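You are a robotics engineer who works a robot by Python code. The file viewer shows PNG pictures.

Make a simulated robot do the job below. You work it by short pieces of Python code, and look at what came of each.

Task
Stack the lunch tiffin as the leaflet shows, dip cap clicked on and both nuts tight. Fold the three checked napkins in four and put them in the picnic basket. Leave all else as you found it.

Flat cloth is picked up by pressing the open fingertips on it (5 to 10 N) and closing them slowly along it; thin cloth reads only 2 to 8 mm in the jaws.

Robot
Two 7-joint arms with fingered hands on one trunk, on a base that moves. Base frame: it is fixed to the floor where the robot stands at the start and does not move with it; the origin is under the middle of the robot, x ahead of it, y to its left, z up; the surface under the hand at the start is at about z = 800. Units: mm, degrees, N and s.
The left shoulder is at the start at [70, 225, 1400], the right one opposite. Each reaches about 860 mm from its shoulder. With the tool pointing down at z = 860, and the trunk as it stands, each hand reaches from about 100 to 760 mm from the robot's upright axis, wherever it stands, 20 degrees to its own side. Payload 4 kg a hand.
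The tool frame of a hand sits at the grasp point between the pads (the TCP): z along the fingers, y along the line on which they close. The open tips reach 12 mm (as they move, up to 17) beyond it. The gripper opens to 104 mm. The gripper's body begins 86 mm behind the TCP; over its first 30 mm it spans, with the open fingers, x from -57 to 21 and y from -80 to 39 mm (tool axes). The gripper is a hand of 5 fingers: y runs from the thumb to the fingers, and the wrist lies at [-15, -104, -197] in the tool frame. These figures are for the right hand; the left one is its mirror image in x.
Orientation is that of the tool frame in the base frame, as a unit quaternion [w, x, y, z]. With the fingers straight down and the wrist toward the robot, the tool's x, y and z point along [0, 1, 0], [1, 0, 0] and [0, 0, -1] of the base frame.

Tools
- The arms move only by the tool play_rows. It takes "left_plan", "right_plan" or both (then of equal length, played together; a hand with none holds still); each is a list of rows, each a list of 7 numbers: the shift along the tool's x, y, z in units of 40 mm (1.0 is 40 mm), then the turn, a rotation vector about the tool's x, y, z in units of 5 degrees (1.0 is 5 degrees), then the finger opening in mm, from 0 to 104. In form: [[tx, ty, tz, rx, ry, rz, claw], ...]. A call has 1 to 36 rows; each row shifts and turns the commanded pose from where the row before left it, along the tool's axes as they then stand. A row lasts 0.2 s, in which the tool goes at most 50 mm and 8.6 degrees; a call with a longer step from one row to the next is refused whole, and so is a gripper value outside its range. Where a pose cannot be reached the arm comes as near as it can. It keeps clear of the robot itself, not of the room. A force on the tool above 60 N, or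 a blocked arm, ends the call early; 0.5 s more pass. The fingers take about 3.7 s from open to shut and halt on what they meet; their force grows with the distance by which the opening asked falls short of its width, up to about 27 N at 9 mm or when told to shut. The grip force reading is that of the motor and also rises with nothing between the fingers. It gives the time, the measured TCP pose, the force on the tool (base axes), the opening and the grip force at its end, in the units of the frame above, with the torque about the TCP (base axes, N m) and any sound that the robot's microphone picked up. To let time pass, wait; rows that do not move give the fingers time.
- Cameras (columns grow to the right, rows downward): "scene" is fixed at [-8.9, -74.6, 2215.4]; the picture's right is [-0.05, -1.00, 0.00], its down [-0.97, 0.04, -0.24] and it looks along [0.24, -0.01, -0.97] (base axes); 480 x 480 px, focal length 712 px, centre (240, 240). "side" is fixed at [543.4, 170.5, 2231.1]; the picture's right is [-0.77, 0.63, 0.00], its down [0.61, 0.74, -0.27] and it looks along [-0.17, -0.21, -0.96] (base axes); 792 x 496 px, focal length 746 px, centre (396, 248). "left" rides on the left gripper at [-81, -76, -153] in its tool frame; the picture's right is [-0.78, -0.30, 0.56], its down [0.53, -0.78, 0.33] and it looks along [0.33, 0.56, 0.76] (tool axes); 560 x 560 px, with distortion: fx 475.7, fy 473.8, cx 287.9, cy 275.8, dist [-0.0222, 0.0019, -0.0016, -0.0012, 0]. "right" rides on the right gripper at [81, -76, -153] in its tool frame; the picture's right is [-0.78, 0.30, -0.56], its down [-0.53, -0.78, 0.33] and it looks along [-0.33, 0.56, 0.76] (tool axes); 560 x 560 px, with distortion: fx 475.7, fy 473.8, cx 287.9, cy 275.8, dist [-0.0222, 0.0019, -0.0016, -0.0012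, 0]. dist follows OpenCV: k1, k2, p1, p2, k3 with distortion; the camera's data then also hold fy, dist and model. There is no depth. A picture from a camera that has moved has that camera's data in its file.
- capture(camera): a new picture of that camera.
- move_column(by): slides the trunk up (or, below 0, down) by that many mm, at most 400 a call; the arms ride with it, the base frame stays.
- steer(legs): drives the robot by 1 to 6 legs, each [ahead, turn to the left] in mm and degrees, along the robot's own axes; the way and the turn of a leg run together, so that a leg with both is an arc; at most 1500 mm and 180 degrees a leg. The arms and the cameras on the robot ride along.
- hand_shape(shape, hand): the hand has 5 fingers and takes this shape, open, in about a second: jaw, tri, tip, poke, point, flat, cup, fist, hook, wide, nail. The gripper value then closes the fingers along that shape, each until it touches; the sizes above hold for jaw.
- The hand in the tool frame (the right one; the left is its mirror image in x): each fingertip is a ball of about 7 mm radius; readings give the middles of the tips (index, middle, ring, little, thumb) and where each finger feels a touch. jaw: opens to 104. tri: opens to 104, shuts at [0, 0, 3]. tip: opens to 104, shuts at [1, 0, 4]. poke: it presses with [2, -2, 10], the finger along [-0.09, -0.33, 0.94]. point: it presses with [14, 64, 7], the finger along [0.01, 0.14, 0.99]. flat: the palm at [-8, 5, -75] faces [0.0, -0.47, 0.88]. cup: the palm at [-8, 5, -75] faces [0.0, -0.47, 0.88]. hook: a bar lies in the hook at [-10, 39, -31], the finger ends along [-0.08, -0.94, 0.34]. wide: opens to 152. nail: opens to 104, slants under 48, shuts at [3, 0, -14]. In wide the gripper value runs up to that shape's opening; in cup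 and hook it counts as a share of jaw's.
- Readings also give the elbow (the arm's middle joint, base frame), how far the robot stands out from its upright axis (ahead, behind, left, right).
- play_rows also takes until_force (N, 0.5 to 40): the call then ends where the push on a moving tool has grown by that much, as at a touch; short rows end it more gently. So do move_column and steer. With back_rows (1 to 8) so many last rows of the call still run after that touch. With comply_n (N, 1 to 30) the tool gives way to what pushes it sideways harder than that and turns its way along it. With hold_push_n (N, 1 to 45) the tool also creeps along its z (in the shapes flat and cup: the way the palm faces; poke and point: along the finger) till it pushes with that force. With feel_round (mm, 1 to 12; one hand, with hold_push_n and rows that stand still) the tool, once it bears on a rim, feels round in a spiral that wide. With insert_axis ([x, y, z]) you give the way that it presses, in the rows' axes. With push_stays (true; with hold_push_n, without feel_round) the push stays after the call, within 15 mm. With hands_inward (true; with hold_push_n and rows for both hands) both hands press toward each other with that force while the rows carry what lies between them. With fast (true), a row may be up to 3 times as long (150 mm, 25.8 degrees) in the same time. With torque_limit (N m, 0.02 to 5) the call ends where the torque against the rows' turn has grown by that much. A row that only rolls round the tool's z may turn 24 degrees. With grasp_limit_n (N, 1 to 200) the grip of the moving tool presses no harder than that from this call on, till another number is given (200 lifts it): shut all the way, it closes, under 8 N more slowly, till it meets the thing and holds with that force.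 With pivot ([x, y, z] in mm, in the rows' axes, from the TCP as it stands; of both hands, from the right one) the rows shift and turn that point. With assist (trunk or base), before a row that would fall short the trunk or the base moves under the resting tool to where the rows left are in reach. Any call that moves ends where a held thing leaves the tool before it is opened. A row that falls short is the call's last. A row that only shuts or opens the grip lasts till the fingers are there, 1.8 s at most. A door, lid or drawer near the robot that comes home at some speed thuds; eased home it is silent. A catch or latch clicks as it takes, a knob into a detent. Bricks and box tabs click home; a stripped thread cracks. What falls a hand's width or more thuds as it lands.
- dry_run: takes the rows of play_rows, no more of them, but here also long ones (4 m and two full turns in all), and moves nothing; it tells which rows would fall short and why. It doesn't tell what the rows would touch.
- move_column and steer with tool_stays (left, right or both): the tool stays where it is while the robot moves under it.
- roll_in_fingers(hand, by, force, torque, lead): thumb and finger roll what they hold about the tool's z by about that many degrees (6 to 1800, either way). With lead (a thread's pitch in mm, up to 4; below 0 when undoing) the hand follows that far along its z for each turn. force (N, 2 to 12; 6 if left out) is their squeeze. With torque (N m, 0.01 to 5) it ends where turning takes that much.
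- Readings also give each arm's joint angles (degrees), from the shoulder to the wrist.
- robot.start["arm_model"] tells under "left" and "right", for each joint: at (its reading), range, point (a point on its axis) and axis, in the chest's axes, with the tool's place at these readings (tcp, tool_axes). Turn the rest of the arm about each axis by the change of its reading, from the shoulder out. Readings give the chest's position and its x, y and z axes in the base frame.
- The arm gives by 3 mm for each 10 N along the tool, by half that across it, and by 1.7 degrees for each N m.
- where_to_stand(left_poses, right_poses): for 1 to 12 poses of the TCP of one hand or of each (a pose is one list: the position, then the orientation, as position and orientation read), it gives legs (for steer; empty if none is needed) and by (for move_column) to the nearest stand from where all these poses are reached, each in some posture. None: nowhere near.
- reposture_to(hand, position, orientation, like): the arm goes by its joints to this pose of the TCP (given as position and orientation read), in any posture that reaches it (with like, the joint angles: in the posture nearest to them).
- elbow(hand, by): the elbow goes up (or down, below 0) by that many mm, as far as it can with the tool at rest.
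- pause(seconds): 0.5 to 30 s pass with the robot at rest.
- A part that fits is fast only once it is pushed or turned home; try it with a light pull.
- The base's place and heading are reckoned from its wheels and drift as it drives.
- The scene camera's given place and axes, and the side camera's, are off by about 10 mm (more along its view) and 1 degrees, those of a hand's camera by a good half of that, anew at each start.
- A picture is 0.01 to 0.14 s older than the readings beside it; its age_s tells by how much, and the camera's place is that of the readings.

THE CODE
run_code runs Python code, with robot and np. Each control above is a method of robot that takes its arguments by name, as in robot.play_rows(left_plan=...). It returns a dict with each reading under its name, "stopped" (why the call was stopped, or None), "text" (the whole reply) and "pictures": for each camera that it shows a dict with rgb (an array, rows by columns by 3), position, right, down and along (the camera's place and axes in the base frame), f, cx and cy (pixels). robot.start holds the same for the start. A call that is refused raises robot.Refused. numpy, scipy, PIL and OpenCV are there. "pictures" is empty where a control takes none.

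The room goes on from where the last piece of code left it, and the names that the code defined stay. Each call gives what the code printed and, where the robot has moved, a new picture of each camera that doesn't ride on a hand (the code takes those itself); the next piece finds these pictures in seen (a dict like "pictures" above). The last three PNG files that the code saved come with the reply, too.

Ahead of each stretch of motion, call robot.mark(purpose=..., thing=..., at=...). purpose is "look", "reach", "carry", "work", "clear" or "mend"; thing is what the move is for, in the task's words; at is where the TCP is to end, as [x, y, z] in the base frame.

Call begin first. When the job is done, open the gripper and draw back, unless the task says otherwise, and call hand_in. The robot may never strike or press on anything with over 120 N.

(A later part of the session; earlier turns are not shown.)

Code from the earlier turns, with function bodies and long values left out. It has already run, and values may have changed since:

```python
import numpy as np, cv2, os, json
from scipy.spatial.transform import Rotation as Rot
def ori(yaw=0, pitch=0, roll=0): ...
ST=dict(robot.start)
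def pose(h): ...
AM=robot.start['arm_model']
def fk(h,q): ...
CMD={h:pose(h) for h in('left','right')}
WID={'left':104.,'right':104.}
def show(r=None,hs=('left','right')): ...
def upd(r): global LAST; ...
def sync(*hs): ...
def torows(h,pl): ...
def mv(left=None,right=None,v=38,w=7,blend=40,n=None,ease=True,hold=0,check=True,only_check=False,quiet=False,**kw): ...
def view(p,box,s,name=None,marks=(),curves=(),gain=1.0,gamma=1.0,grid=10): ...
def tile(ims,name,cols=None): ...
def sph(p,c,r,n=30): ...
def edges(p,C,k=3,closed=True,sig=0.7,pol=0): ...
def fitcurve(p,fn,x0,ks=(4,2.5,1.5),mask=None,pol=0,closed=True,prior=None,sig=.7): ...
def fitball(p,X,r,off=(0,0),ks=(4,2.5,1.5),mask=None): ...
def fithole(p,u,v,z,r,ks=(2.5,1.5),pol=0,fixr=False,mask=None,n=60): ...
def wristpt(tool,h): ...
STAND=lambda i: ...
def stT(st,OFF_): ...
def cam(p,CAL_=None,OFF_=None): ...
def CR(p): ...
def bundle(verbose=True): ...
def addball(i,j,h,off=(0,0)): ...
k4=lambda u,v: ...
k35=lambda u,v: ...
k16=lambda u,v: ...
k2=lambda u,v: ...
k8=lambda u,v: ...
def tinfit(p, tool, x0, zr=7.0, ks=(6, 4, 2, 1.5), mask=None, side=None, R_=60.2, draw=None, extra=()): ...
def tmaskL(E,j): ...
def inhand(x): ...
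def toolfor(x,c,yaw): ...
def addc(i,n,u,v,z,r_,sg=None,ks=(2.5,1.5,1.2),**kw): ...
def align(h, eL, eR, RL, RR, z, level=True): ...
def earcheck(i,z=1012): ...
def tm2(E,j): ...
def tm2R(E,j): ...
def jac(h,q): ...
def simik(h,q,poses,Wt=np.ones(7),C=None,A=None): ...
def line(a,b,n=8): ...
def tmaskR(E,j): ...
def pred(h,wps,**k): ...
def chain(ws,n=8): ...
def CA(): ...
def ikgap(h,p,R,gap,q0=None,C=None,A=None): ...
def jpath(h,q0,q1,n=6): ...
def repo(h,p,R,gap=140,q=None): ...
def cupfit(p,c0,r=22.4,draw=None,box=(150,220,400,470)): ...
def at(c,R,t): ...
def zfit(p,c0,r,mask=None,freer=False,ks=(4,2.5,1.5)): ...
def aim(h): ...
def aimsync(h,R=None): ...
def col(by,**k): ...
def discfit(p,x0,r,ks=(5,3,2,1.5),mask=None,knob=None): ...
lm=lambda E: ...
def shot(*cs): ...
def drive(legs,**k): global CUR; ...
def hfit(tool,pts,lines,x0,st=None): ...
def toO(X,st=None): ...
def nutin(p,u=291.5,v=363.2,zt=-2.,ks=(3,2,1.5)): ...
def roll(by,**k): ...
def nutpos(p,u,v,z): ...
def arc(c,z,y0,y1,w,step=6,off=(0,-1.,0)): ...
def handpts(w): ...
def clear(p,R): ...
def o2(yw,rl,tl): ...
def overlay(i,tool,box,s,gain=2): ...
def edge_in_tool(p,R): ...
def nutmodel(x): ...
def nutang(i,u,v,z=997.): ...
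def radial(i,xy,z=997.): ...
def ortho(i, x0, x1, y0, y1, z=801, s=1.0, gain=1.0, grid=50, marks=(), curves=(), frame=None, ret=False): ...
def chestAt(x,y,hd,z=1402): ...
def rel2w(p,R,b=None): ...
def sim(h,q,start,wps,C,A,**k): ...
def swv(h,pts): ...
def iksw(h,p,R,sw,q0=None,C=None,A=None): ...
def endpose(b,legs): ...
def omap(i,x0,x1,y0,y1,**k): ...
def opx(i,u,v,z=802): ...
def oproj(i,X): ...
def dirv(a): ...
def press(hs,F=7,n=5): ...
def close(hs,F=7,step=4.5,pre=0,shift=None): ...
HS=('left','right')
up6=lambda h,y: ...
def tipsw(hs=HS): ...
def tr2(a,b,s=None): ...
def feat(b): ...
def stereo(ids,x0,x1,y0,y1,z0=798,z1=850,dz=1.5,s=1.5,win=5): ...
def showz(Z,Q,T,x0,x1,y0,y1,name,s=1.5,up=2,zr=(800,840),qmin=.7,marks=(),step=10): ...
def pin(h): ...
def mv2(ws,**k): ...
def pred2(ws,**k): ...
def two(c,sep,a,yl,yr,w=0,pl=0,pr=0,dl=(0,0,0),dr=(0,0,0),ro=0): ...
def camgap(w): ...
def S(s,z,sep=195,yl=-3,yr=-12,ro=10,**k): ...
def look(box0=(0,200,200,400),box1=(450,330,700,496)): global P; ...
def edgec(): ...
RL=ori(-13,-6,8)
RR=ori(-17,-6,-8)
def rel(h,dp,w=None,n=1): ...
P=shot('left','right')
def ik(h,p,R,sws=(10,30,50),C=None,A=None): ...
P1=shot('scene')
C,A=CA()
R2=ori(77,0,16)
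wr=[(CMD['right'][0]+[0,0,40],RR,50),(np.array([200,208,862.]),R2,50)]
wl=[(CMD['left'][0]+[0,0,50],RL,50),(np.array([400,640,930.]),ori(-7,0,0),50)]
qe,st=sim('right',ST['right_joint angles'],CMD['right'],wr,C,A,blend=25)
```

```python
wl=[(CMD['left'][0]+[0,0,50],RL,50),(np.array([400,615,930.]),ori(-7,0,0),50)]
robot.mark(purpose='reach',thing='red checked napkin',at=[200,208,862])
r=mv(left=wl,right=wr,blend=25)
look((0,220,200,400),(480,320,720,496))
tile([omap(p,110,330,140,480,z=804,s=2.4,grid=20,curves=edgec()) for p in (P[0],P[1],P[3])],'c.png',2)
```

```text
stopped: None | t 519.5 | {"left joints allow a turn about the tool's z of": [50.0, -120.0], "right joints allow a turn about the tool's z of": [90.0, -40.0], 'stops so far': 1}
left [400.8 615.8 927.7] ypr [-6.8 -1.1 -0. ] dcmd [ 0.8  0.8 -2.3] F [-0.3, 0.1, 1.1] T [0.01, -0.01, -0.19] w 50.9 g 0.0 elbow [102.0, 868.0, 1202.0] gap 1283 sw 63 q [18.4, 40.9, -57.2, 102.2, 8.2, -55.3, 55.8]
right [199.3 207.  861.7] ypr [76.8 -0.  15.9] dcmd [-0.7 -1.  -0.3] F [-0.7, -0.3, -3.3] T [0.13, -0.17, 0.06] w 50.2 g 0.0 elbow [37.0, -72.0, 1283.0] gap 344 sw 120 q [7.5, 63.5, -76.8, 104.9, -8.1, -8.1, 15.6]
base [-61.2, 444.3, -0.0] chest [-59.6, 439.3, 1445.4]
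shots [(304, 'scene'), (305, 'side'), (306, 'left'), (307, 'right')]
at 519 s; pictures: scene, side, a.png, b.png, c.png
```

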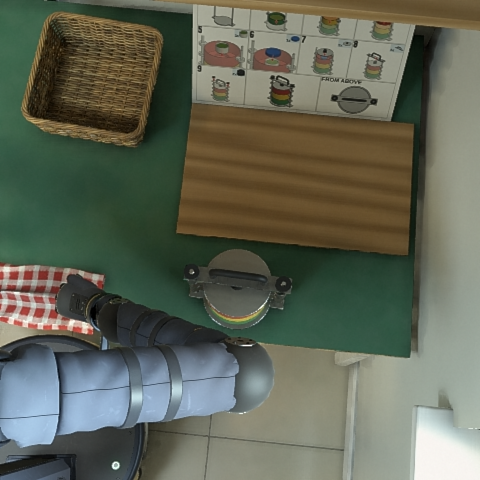

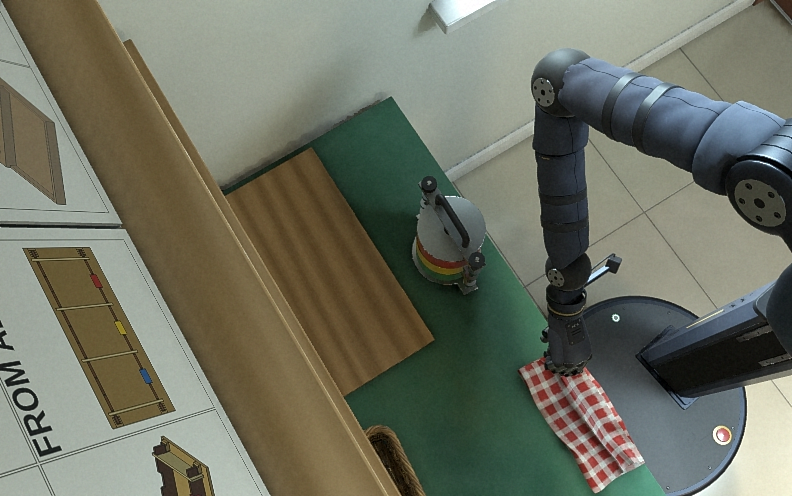

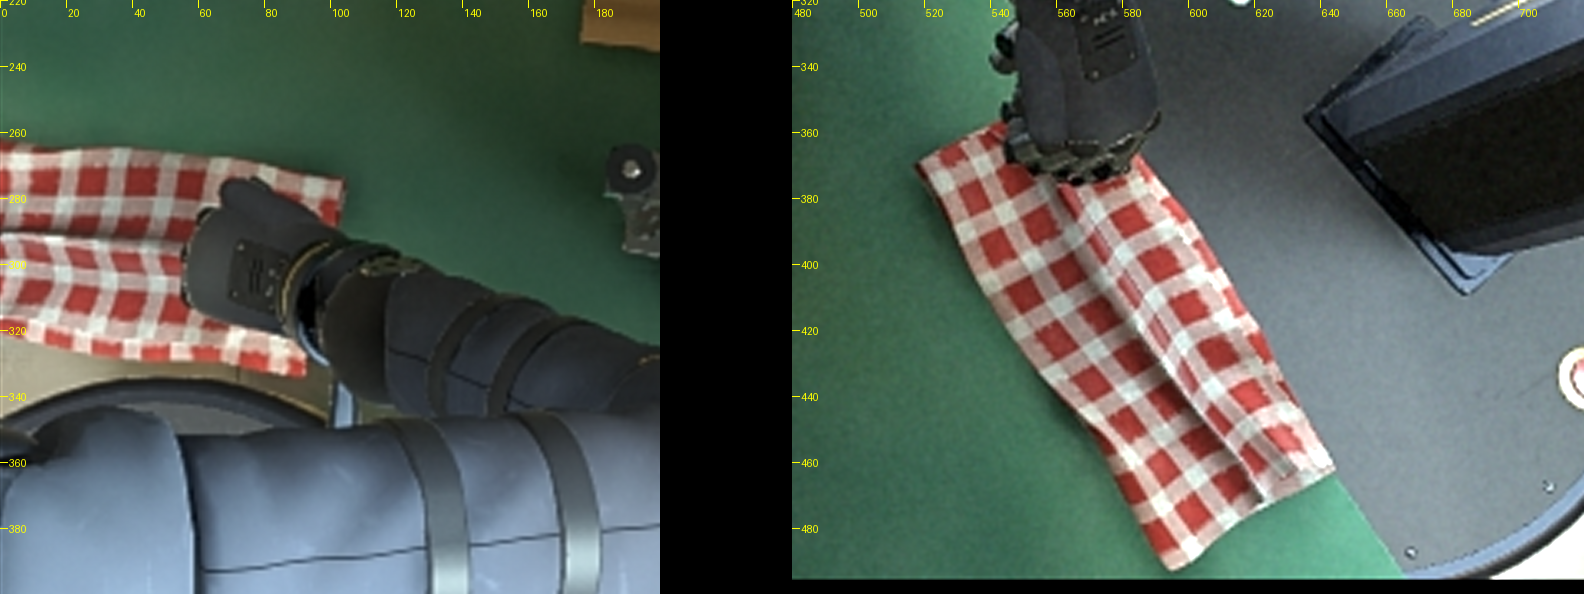

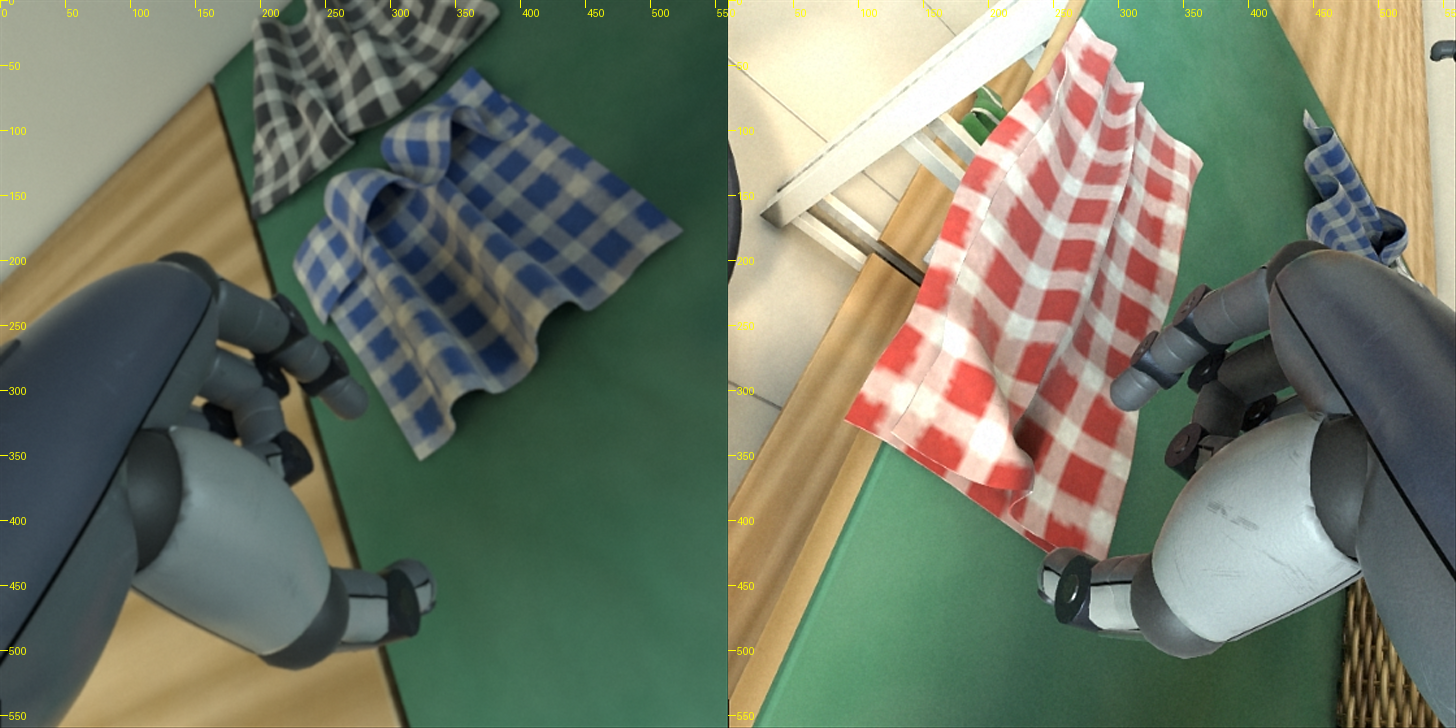

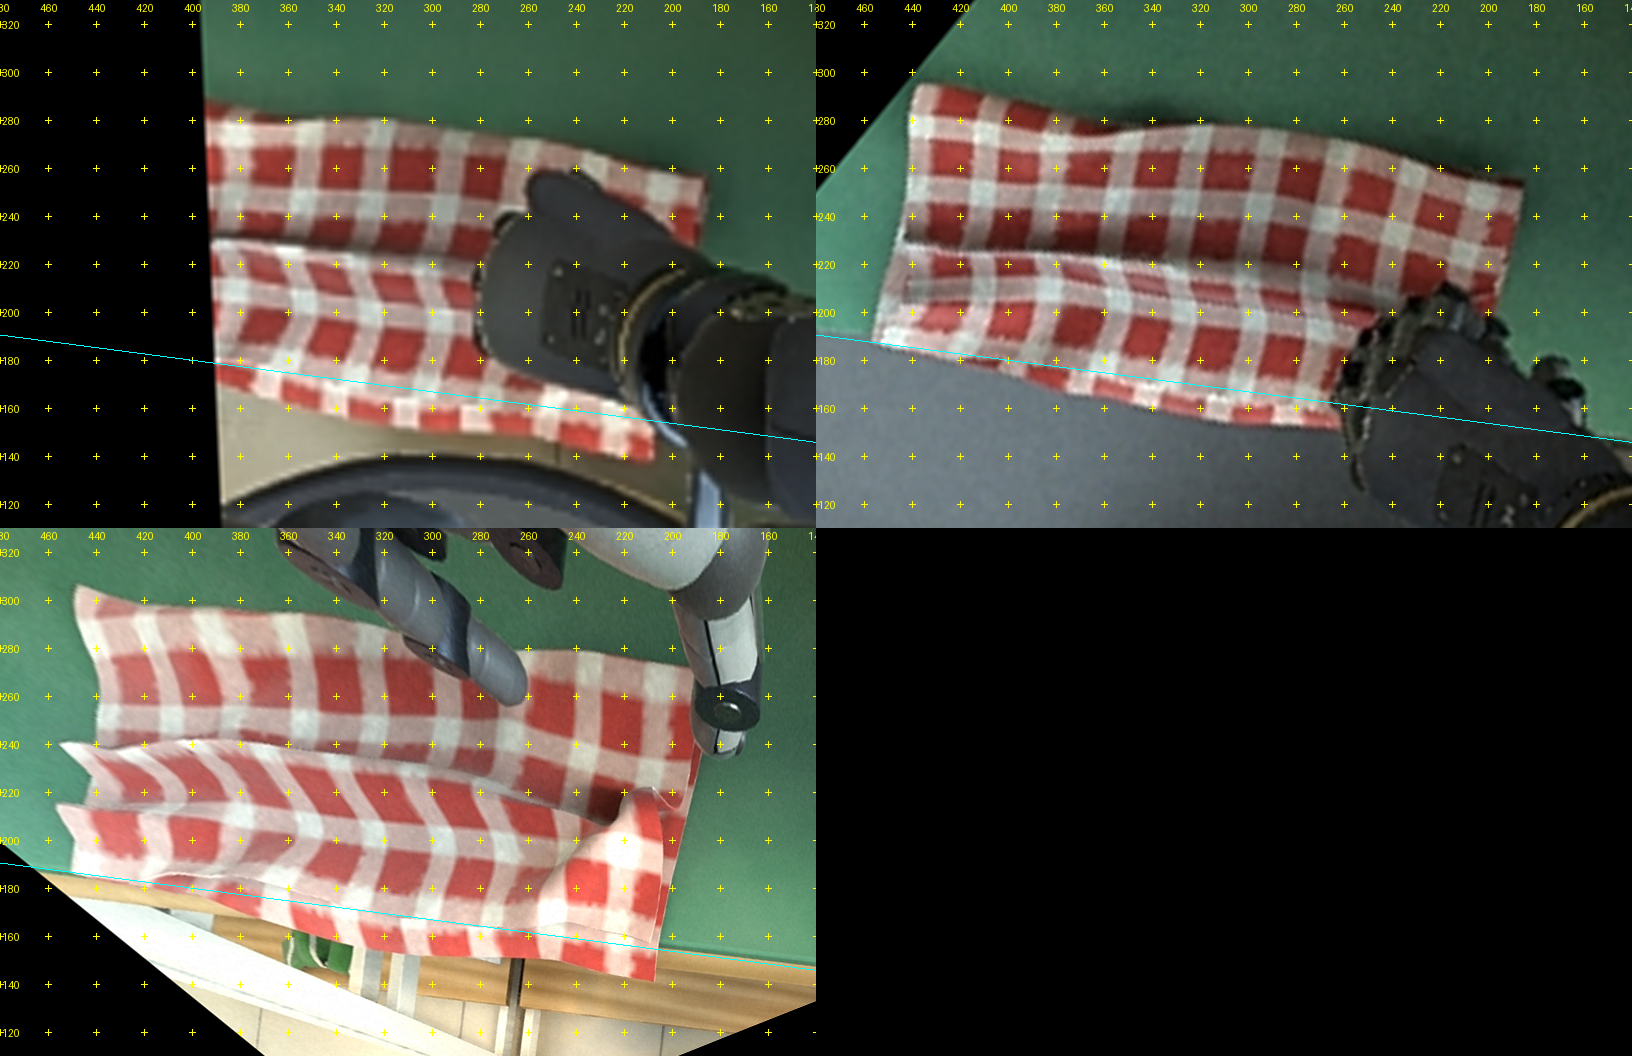

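```python
T_=np.array(ST['right_fingertips']);print(T_[[0,4]])
for uv in((92,323),(150,352),(215,390),(232,378),(180,358),(240,418)): print(uv,opx(P[3],*uv,802).round(1))
R2=ori(77,3.0,16)
th=np.array([185,188.5,810.])
p2=at(th,R2,T_[4]);print('TCP',p2.round(1),'index',(p2+R2@T_[0]).round(1))
view(P[3],(70,250,330,470),4,'a.png',grid=20)
```

```text
[[  0.7  33.5   4.3]
 [ -0.4 -33.5   2.9]]
(92, 323) [143.1 208.1 802. ]
(150, 352) [172.5 205.6 802. ]
(215, 390) [213.5 199.5 802. ]
(232, 378) [222.6 208.2 802. ]
(180, 358) [188.7 208.  802. ]
(240, 418) [233.7 190.3 802. ]
TCP [190.9 221.3 814.4] index [198.5 254.1 811.7]
at 519 s; pictures: a.png
```

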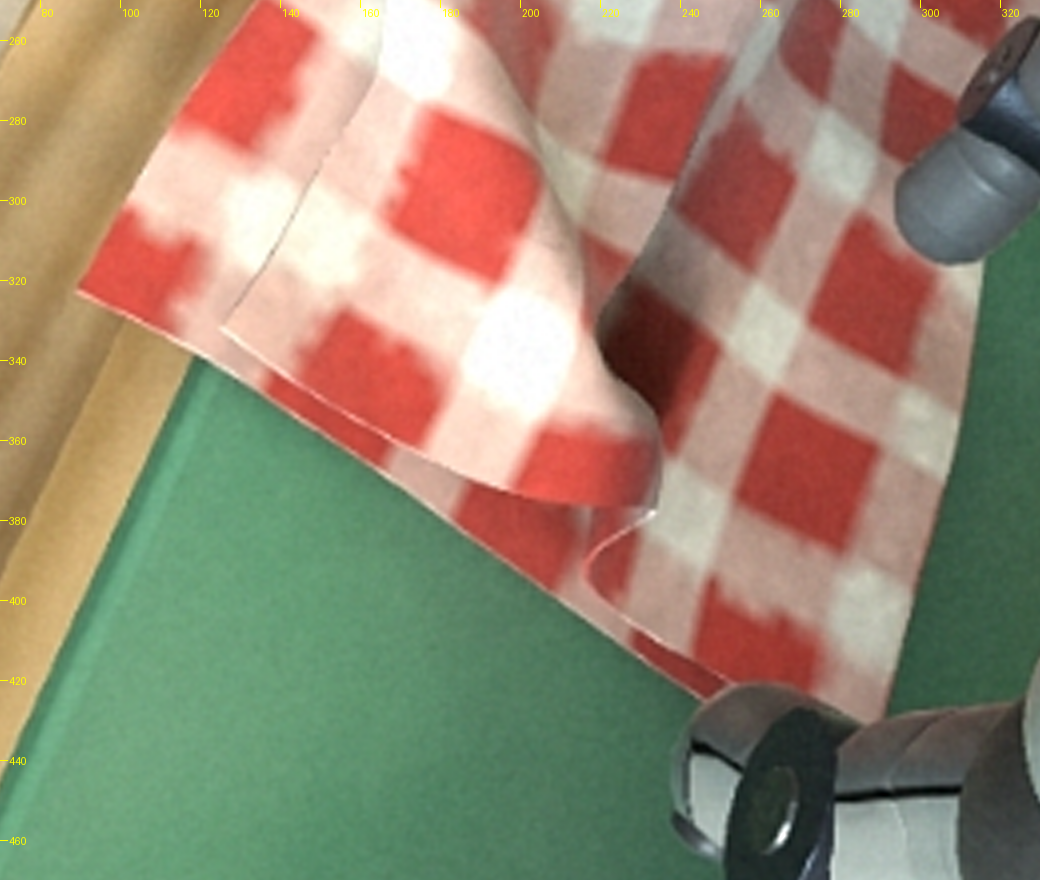

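```python
robot.mark(purpose='reach',thing='red checked napkin',at=[float(x) for x in p2])
r=mv(right=[(p2+[0,0,14],R2,50),(p2,R2,50)],v=18,blend=6)
r=press(('right',),8,7);tipsw(('right',))
Pa=shot('right');view(Pa,(100,180,420,520),2.8,'a.png',grid=20)
```

```text
stopped: None | t 521.0 | {"right joints allow a turn about the tool's z of": [80.0, -50.0], 'stops so far': 1}
right [190.1 220.6 814.4] ypr [77.1  2.8 15.8] dcmd [-0.8 -0.7  0. ] F [0.3, -0.4, -0.8] T [0.13, -0.09, 0.11] w 50.2 g 0.0 elbow [20.0, -47.0, 1243.0] gap 367 sw 117 q [0.7, 55.6, -70.2, 93.6, -12.6, -0.4, 14.3]
base [-61.2, 444.3, -0.0] chest [-59.8, 439.2, 1445.4]
stopped: None | t 522.6 | {'left_mean force': [-0.06, 0.11, 0.8], 'right_mean force': [-2.05, 0.44, 6.61], 'right_touch': [None, None, None, None, [2.8, -37.2, 11.7]], "right joints allow a turn about the tool's z of": [80.0, -50.0], 'stops so far': 1}
right [190.2 221.3 813.7] ypr [77.   2.6 16.1] dcmd [-0.7 -0.  -0.7] F [-2.8, 1.1, 8.2] T [-0.4, -0.07, -0.07] w 50.9 g 0.0 elbow [18.0, -46.0, 1242.0] gap 368 sw 116 q [0.1, 55.2, -69.6, 93.5, -12.8, -0.8, 14.0]
base [-61.2, 444.3, -0.0] chest [-60.9, 439.9, 1445.5]
right tips [[197.9, 254.1, 810.8], [184.3, 188.5, 809.6]] tool [[0.7, 33.5, 4.3], [-0.4, -33.5, 2.9]] T tool [0.38, -0.16, -0.04]
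shots [(308, 'right')]
at 523 s; pictures: scene, side, a.png
```

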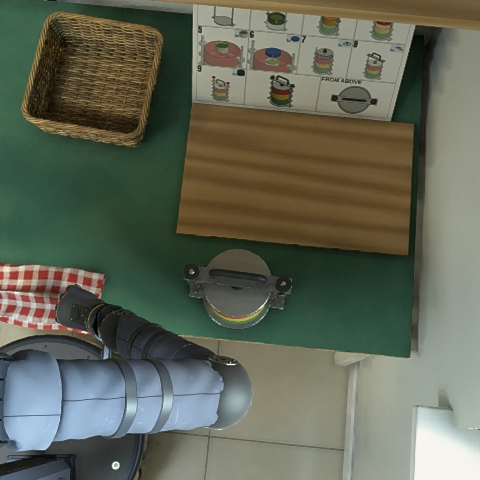

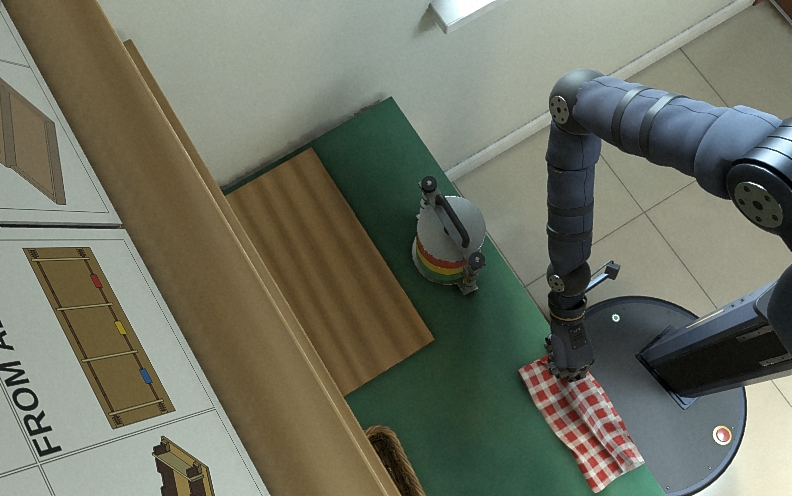

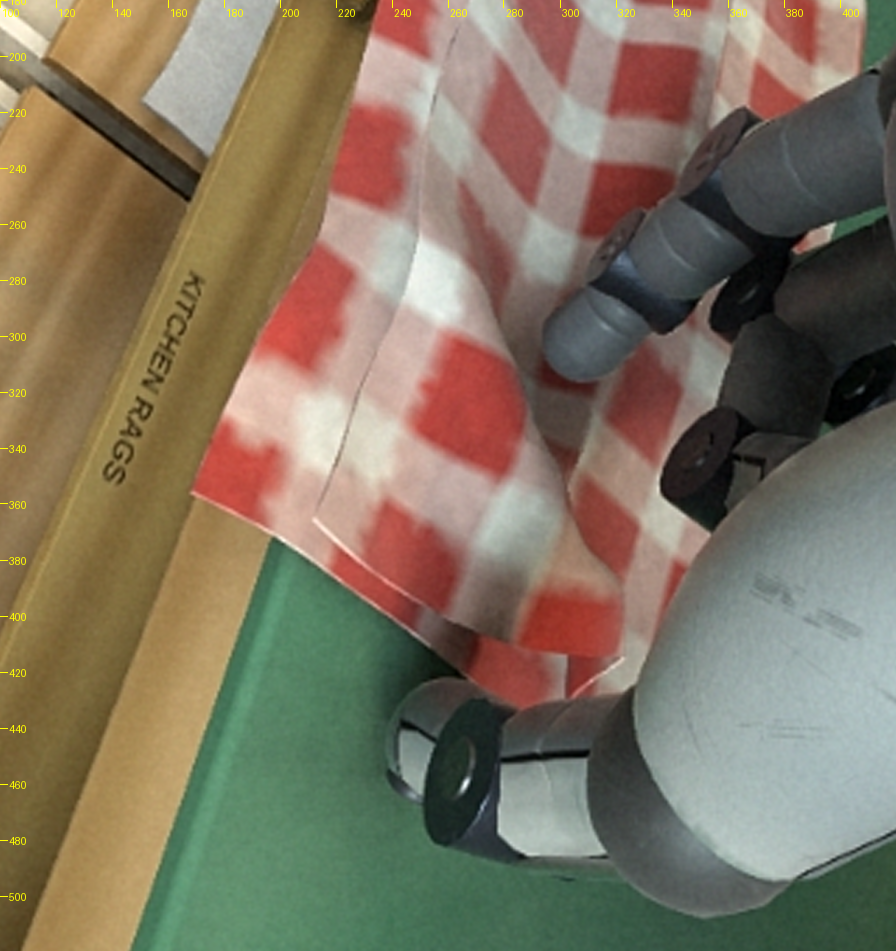

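```python
robot.mark(purpose='work',thing='red checked napkin',at=[195,244,812])
tp,tR=pose('right')
# level (pitch -2 deg about the thumb) while the first bit of closing starts
Rn=ori(77,0.6,16);rv=Rot.from_matrix(tR.T@Rn).as_rotvec(degrees=True)/5
rows=[[0,0,1.0/40,float(rv[0]),0,0,50.]]+[[0,2.0/40,0,0,0,0,50.-4*(i+1)] for i in range(8)]
print(rv)
r=upd(robot.play_rows(right_plan=rows,hold_push_n=8));WID['right']=rows[-1][-1];show(r,('right',));tipsw(('right',))
Pa=shot('right');view(Pa,(100,180,420,520),2.8,'a.png',grid=20)
```

```text
[0.4 0.  0. ]
stopped: None | t 524.9 | {'right_touch': [None, None, None, None, [3.1, -17.4, 12.0]], "right joints allow a turn about the tool's z of": [80.0, -50.0], 'stops so far': 1}
right [193.  234.9 812.2] ypr [76.9  0.8 15.9] dcmd [ 2.1 13.6 -2.2] F [-4.3, -2.2, 10.7] T [-0.31, 0.0, -0.24] w 16.7 g 2.1 elbow [30.0, -41.0, 1236.0] gap 374 sw 111 q [3.7, 53.8, -73.7, 94.7, -11.5, -6.1, 14.4]
base [-61.3, 444.3, -0.0] chest [-61.6, 438.8, 1445.4]
right tips [[194.5, 245.1, 810.7], [190.3, 220.0, 809.9]] tool [[1.2, 10.3, 1.4], [-0.1, -15.2, 2.2]] T tool [0.36, -0.07, 0.15]
shots [(309, 'right')]
at 525 s; pictures: scene, side, a.png
```

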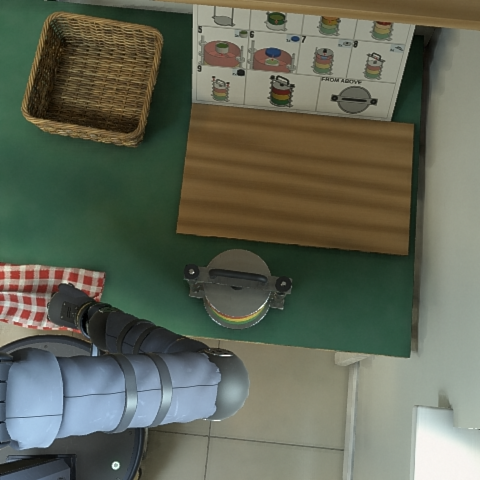

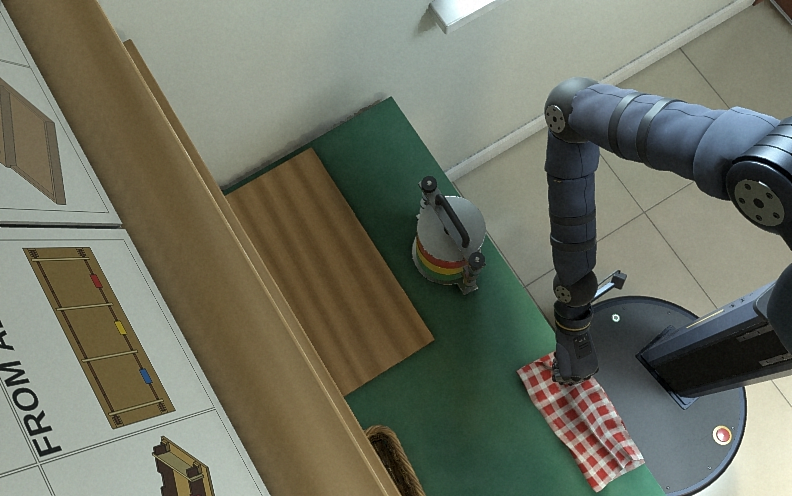

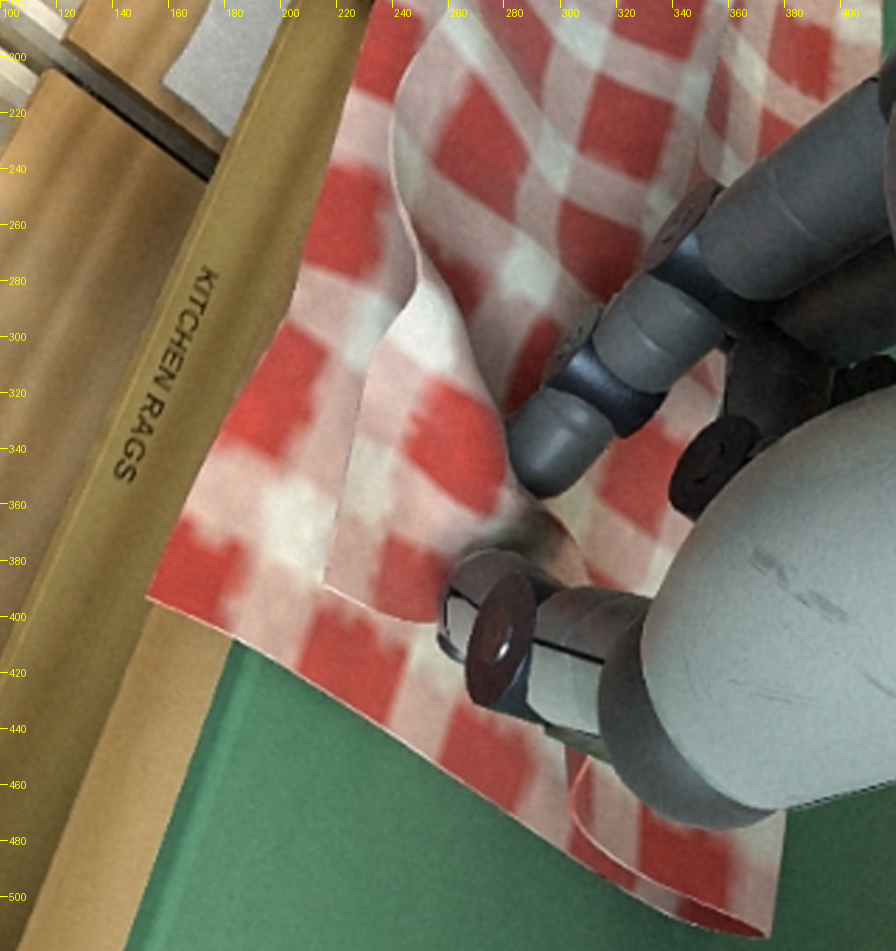

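```python
R2=ori(77,0.6,16);aimsync('right',R2)
p=CMD['right'][0]
R3=ori(83,0,4)
wr=[(p+[-2,-6,10],R2,34),(p+[-2,-6,45],R2,50),(np.array([238,425,868.]),R3,66)]
C,A=CA();sim('right',ST['right_joint angles'],CMD['right'],wr,C,A,blend=25)
robot.mark(purpose='mend',thing='red checked napkin',at=[238,425,868])
r=mv(right=wr[:1],n=3)
r=mv(right=wr[1:],blend=25,v=32)
look((0,220,200,400),(480,320,720,496))
tile([omap(p,110,330,160,500,z=804,s=2.4,grid=20,curves=edgec()) for p in (P[0],P[1],P[3])],'c.png',2)
```

```text
right margin [ 70.  55.  43.  39. 138.  89. 157.] end q [  41.   32. -104.   98.   26.  -26.    9.] elbow [ 194.   55. 1223.]
stopped: None | t 526.0 | {"right joints allow a turn about the tool's z of": [80.0, -40.0], 'stops so far': 1}
right [193.5 230.3 819.7] ypr [76.9  0.8 15.9] dcmd [0.1 0.3 1.1] F [-0.9, 2.3, -2.3] T [-0.1, -0.13, -0.13] w 35.1 g 0.0 elbow [29.0, -46.0, 1243.0] gap 369 sw 113 q [3.5, 55.4, -73.5, 96.4, -11.3, -6.2, 14.5]
base [-61.2, 444.3, -0.0] chest [-59.8, 439.2, 1445.4]
stopped: None | t 528.3 | {"right joints allow a turn about the tool's z of": [130.0, -30.0], 'stops so far': 1}
right [237.6 425.4 869.9] ypr [83.1  0.4  4. ] dcmd [-0.4  0.4  1.9] F [-0.6, 0.1, -0.4] T [-0.11, -0.14, -0.06] w 64.2 g 0.0 elbow [190.0, 52.0, 1220.0] gap 487 sw 79 q [39.5, 32.8, -102.9, 98.6, 26.4, -26.6, 7.6]
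base [-61.2, 444.3, -0.0] chest [-59.7, 439.3, 1445.1]
shots [(310, 'scene'), (311, 'side'), (312, 'left'), (313, 'right')]
at 528 s; pictures: scene, side, a.png, b.png, c.png
```

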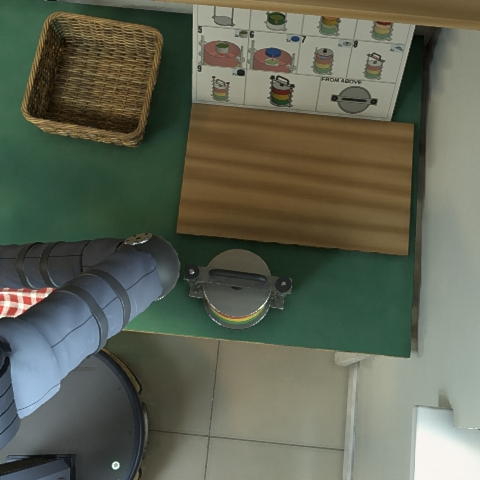

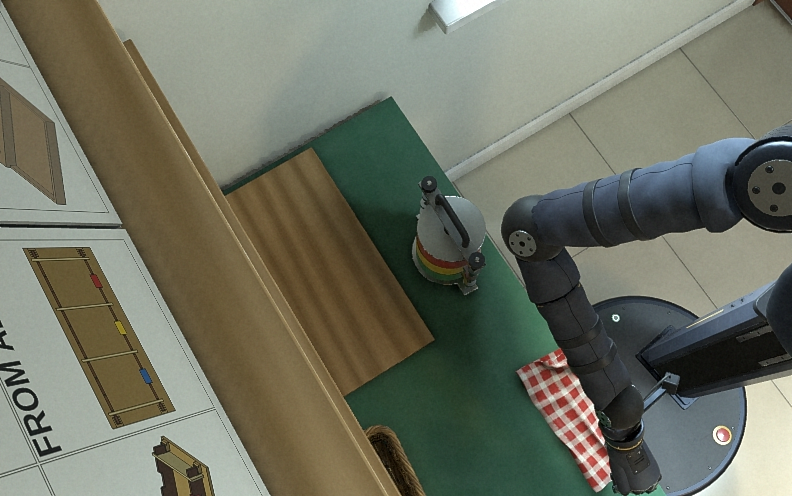

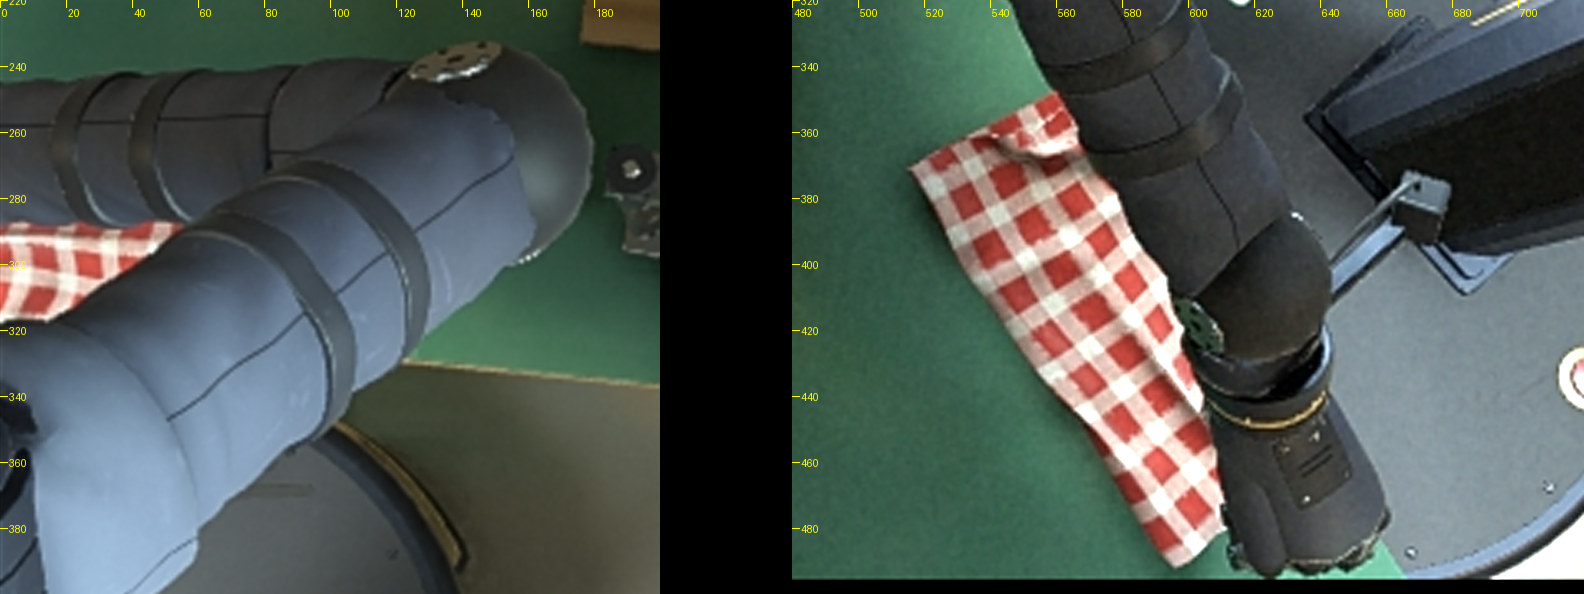

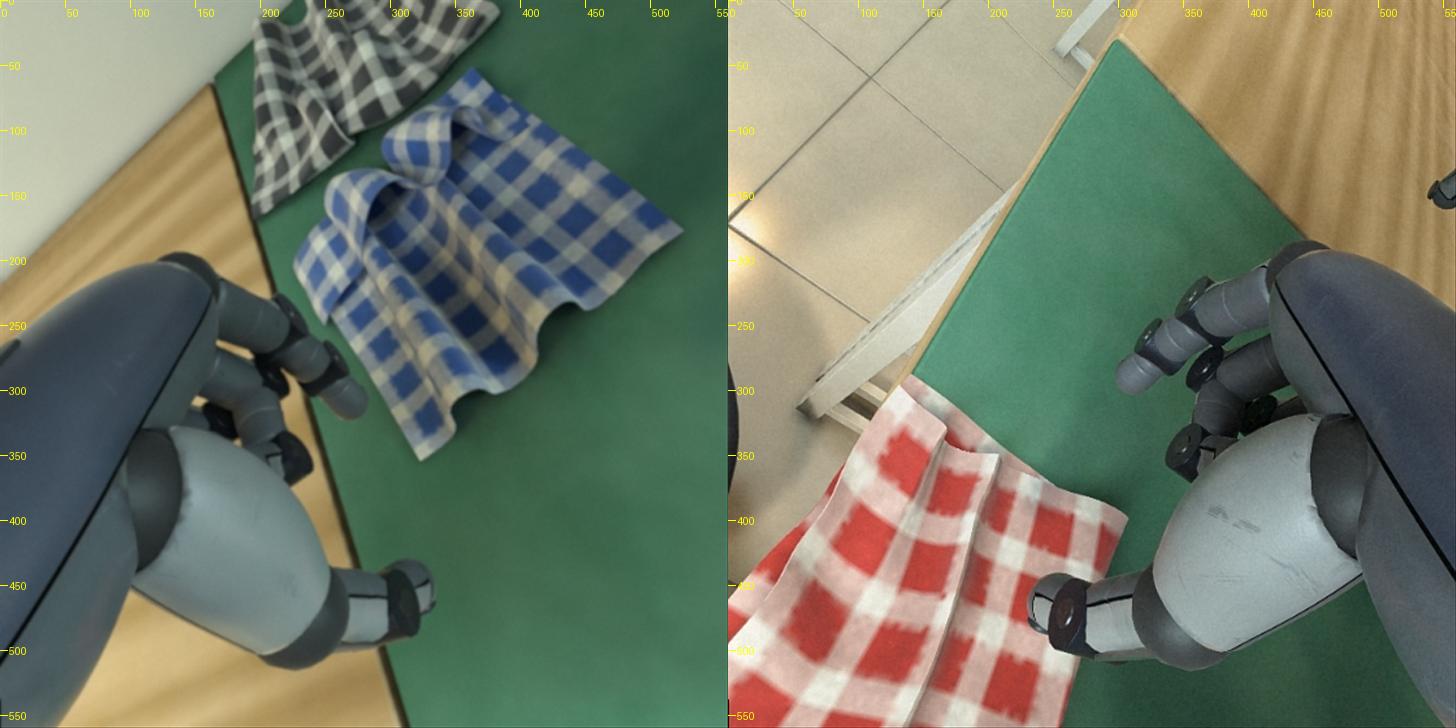

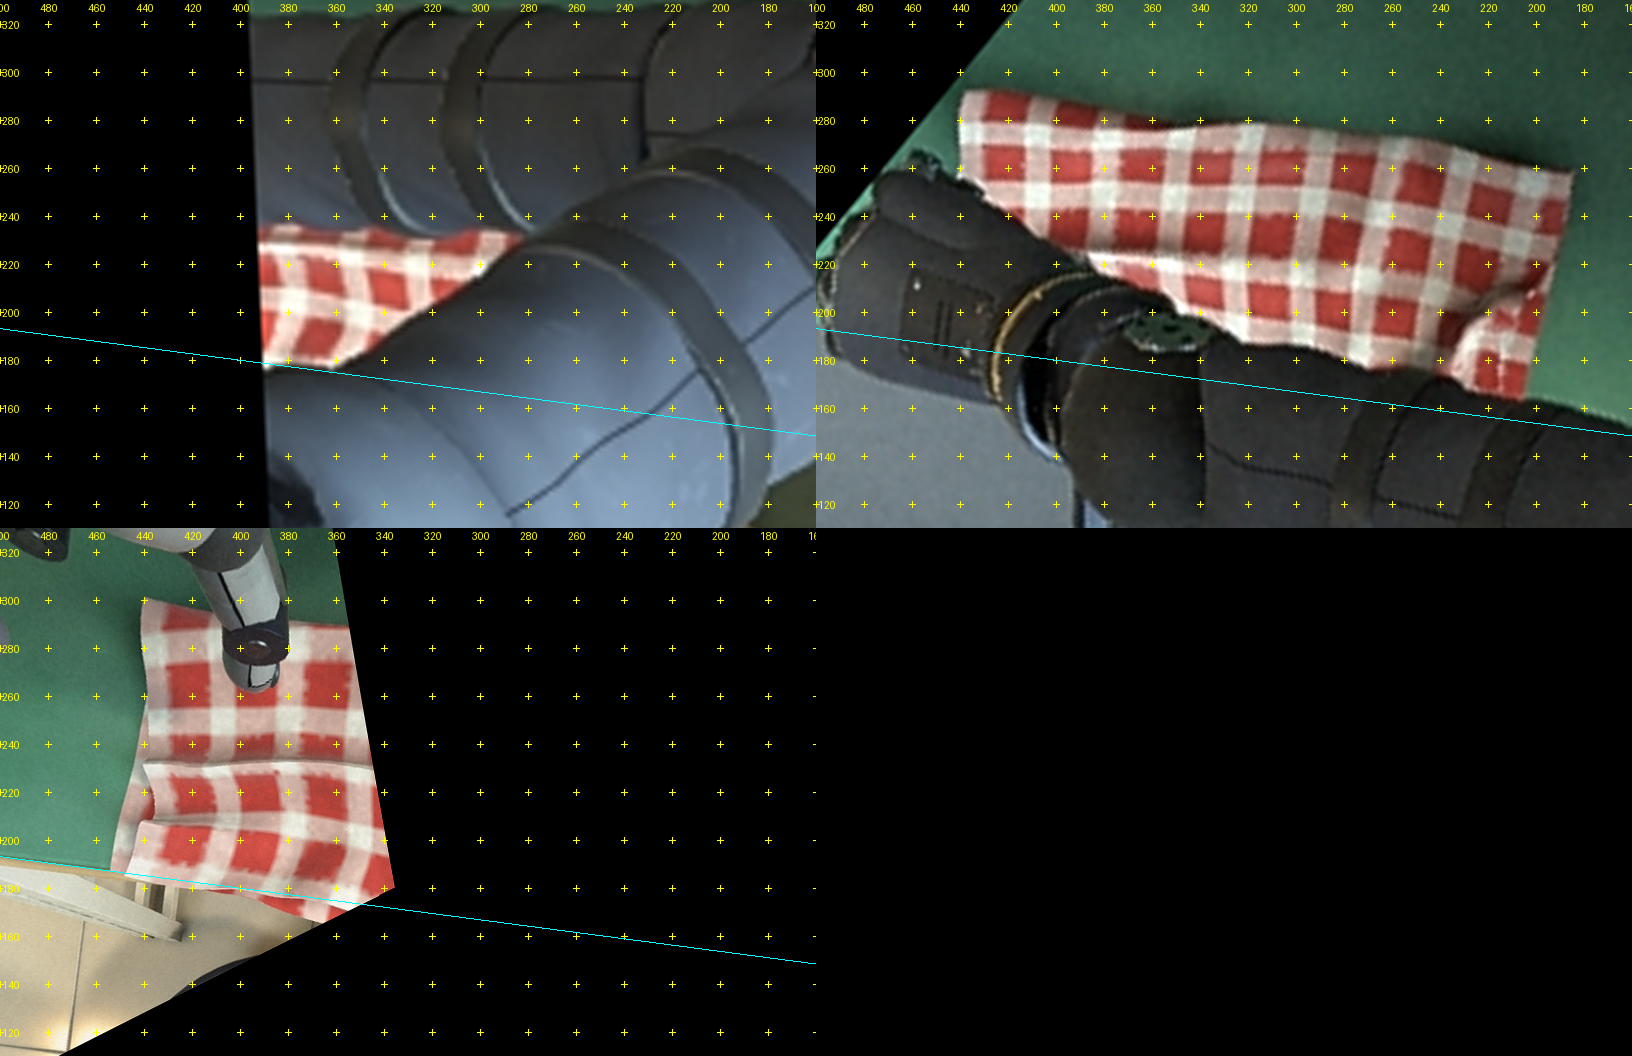

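```python
T_=np.array(ST['right_fingertips']);print(T_[[0,4]],aim('right'))
CMD['right']=(CMD['right'][0]+[0,0,1.5],CMD['right'][1])
R3=ori(81,-1.0,0)
ix=np.array([222,443.5,810.])
p3=at(ix,R3,T_[0]);print('TCP',p3.round(1),'thumb',(p3+R3@T_[4]).round(1))
robot.mark(purpose='reach',thing='red checked napkin',at=[float(x) for x in p3])
r=mv(right=[(p3+[0,0,14],R3,66),(p3,R3,66)],v=18,blend=6)
r=press(('right',),6,6);tipsw(('right',))
Pa=shot('right');view(Pa,(100,180,420,520),2.8,'a.png',grid=20)
```

```text
[[ -0.4  39.6   4.2]
 [ -0.6 -41.3   2.8]] [ 0.2 -0.2 -0.1]
TCP [215.4 404.5 814.9] thumb [209.5 363.6 812.8]
stopped: None | t 530.0 | {"right joints allow a turn about the tool's z of": [110.0, -20.0], 'stops so far': 1}
right [215.4 404.9 815. ] ypr [81.2 -0.3  0. ] dcmd [-0.   0.4  0.1] F [0.3, 0.5, 0.0] T [-0.13, 0.1, -0.14] w 64.2 g 0.1 elbow [177.0, 59.0, 1205.0] gap 492 sw 83 q [35.7, 31.4, -105.2, 88.8, 28.7, -18.3, 6.6]
base [-61.2, 444.3, -0.0] chest [-59.9, 439.2, 1445.1]
stopped: None | t 531.7 | {'left_mean force': [0.21, 0.57, 1.61], 'right_mean force': [0.18, -0.2, 4.53], 'right_touch': [[3.7, 44.5, 11.8], None, None, None, None], "right joints allow a turn about the tool's z of": [110.0, -20.0], 'stops so far': 1}
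right [215.8 405.6 812. ] ypr [81.2 -0.2  0. ] dcmd [ 0.4  1.1 -2.9] F [0.7, 0.7, 6.5] T [-0.34, 0.12, 0.07] w 69.7 g 0.0 elbow [177.0, 61.0, 1204.0] gap 494 sw 83 q [35.6, 31.0, -105.3, 87.9, 28.8, -17.7, 6.5]
base [-61.2, 444.3, -0.0] chest [-60.2, 439.3, 1445.1]
right tips [[222.4, 446.3, 808.2], [210.1, 364.7, 809.4]] tool [[-0.3, 41.2, 3.6], [-0.6, -41.3, 2.8]] T tool [0.35, 0.07, -0.07]
shots [(314, 'right')]
at 532 s; pictures: scene, side, a.png
```

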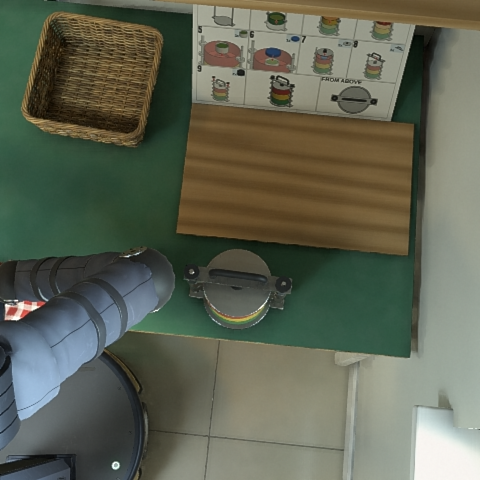

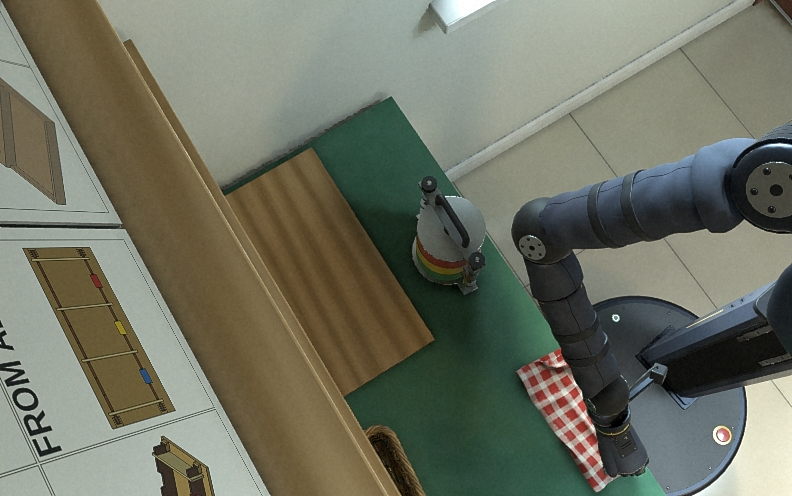

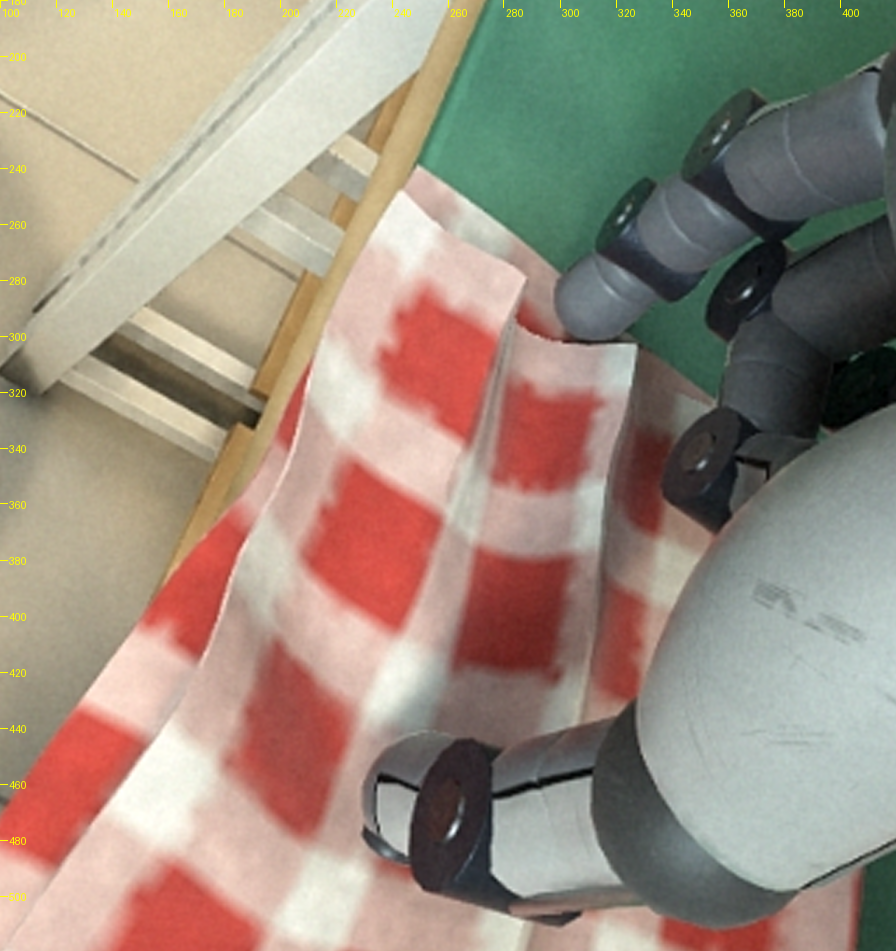

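```python
robot.mark(purpose='work',thing='red checked napkin',at=[215,404,812])
rows=[[0,0,0,0,0,0,66.-4*(i+1)] for i in range(8)]
r=upd(robot.play_rows(right_plan=rows,hold_push_n=8));WID['right']=rows[-1][-1];show(r,('right',));tipsw(('right',))
Pa=shot('right');view(Pa,(100,180,420,520),2.8,'a.png',grid=20)
```

```text
stopped: None | t 537.6 | {'left_mean force': [0.37, 0.42, 2.3], 'right_mean force': [-0.36, -0.85, 6.25], 'right_touch': [[4.5, 9.2, 10.4], None, None, None, None], "right joints allow a turn about the tool's z of": [100.0, -20.0], 'stops so far': 1}
right [215.6 406.5 809.9] ypr [81.2 -0.1  0. ] dcmd [ 0.2  2.  -5. ] F [-0.2, 0.7, 10.1] T [-0.09, 0.08, -0.02] w 18.8 g 1.1 elbow [177.0, 63.0, 1203.0] gap 496 sw 83 q [35.5, 30.6, -105.5, 87.2, 29.0, -17.2, 6.4]
base [-61.2, 444.3, -0.0] chest [-60.7, 439.3, 1445.2]
right tips [[214.5, 415.1, 808.5], [213.7, 398.4, 810.4]] tool [[2.4, 8.3, 1.4], [0.6, -8.3, -0.5]] T tool [0.1, 0.07, 0.02]
shots [(315, 'right')]
at 538 s; pictures: scene, side, a.png
```

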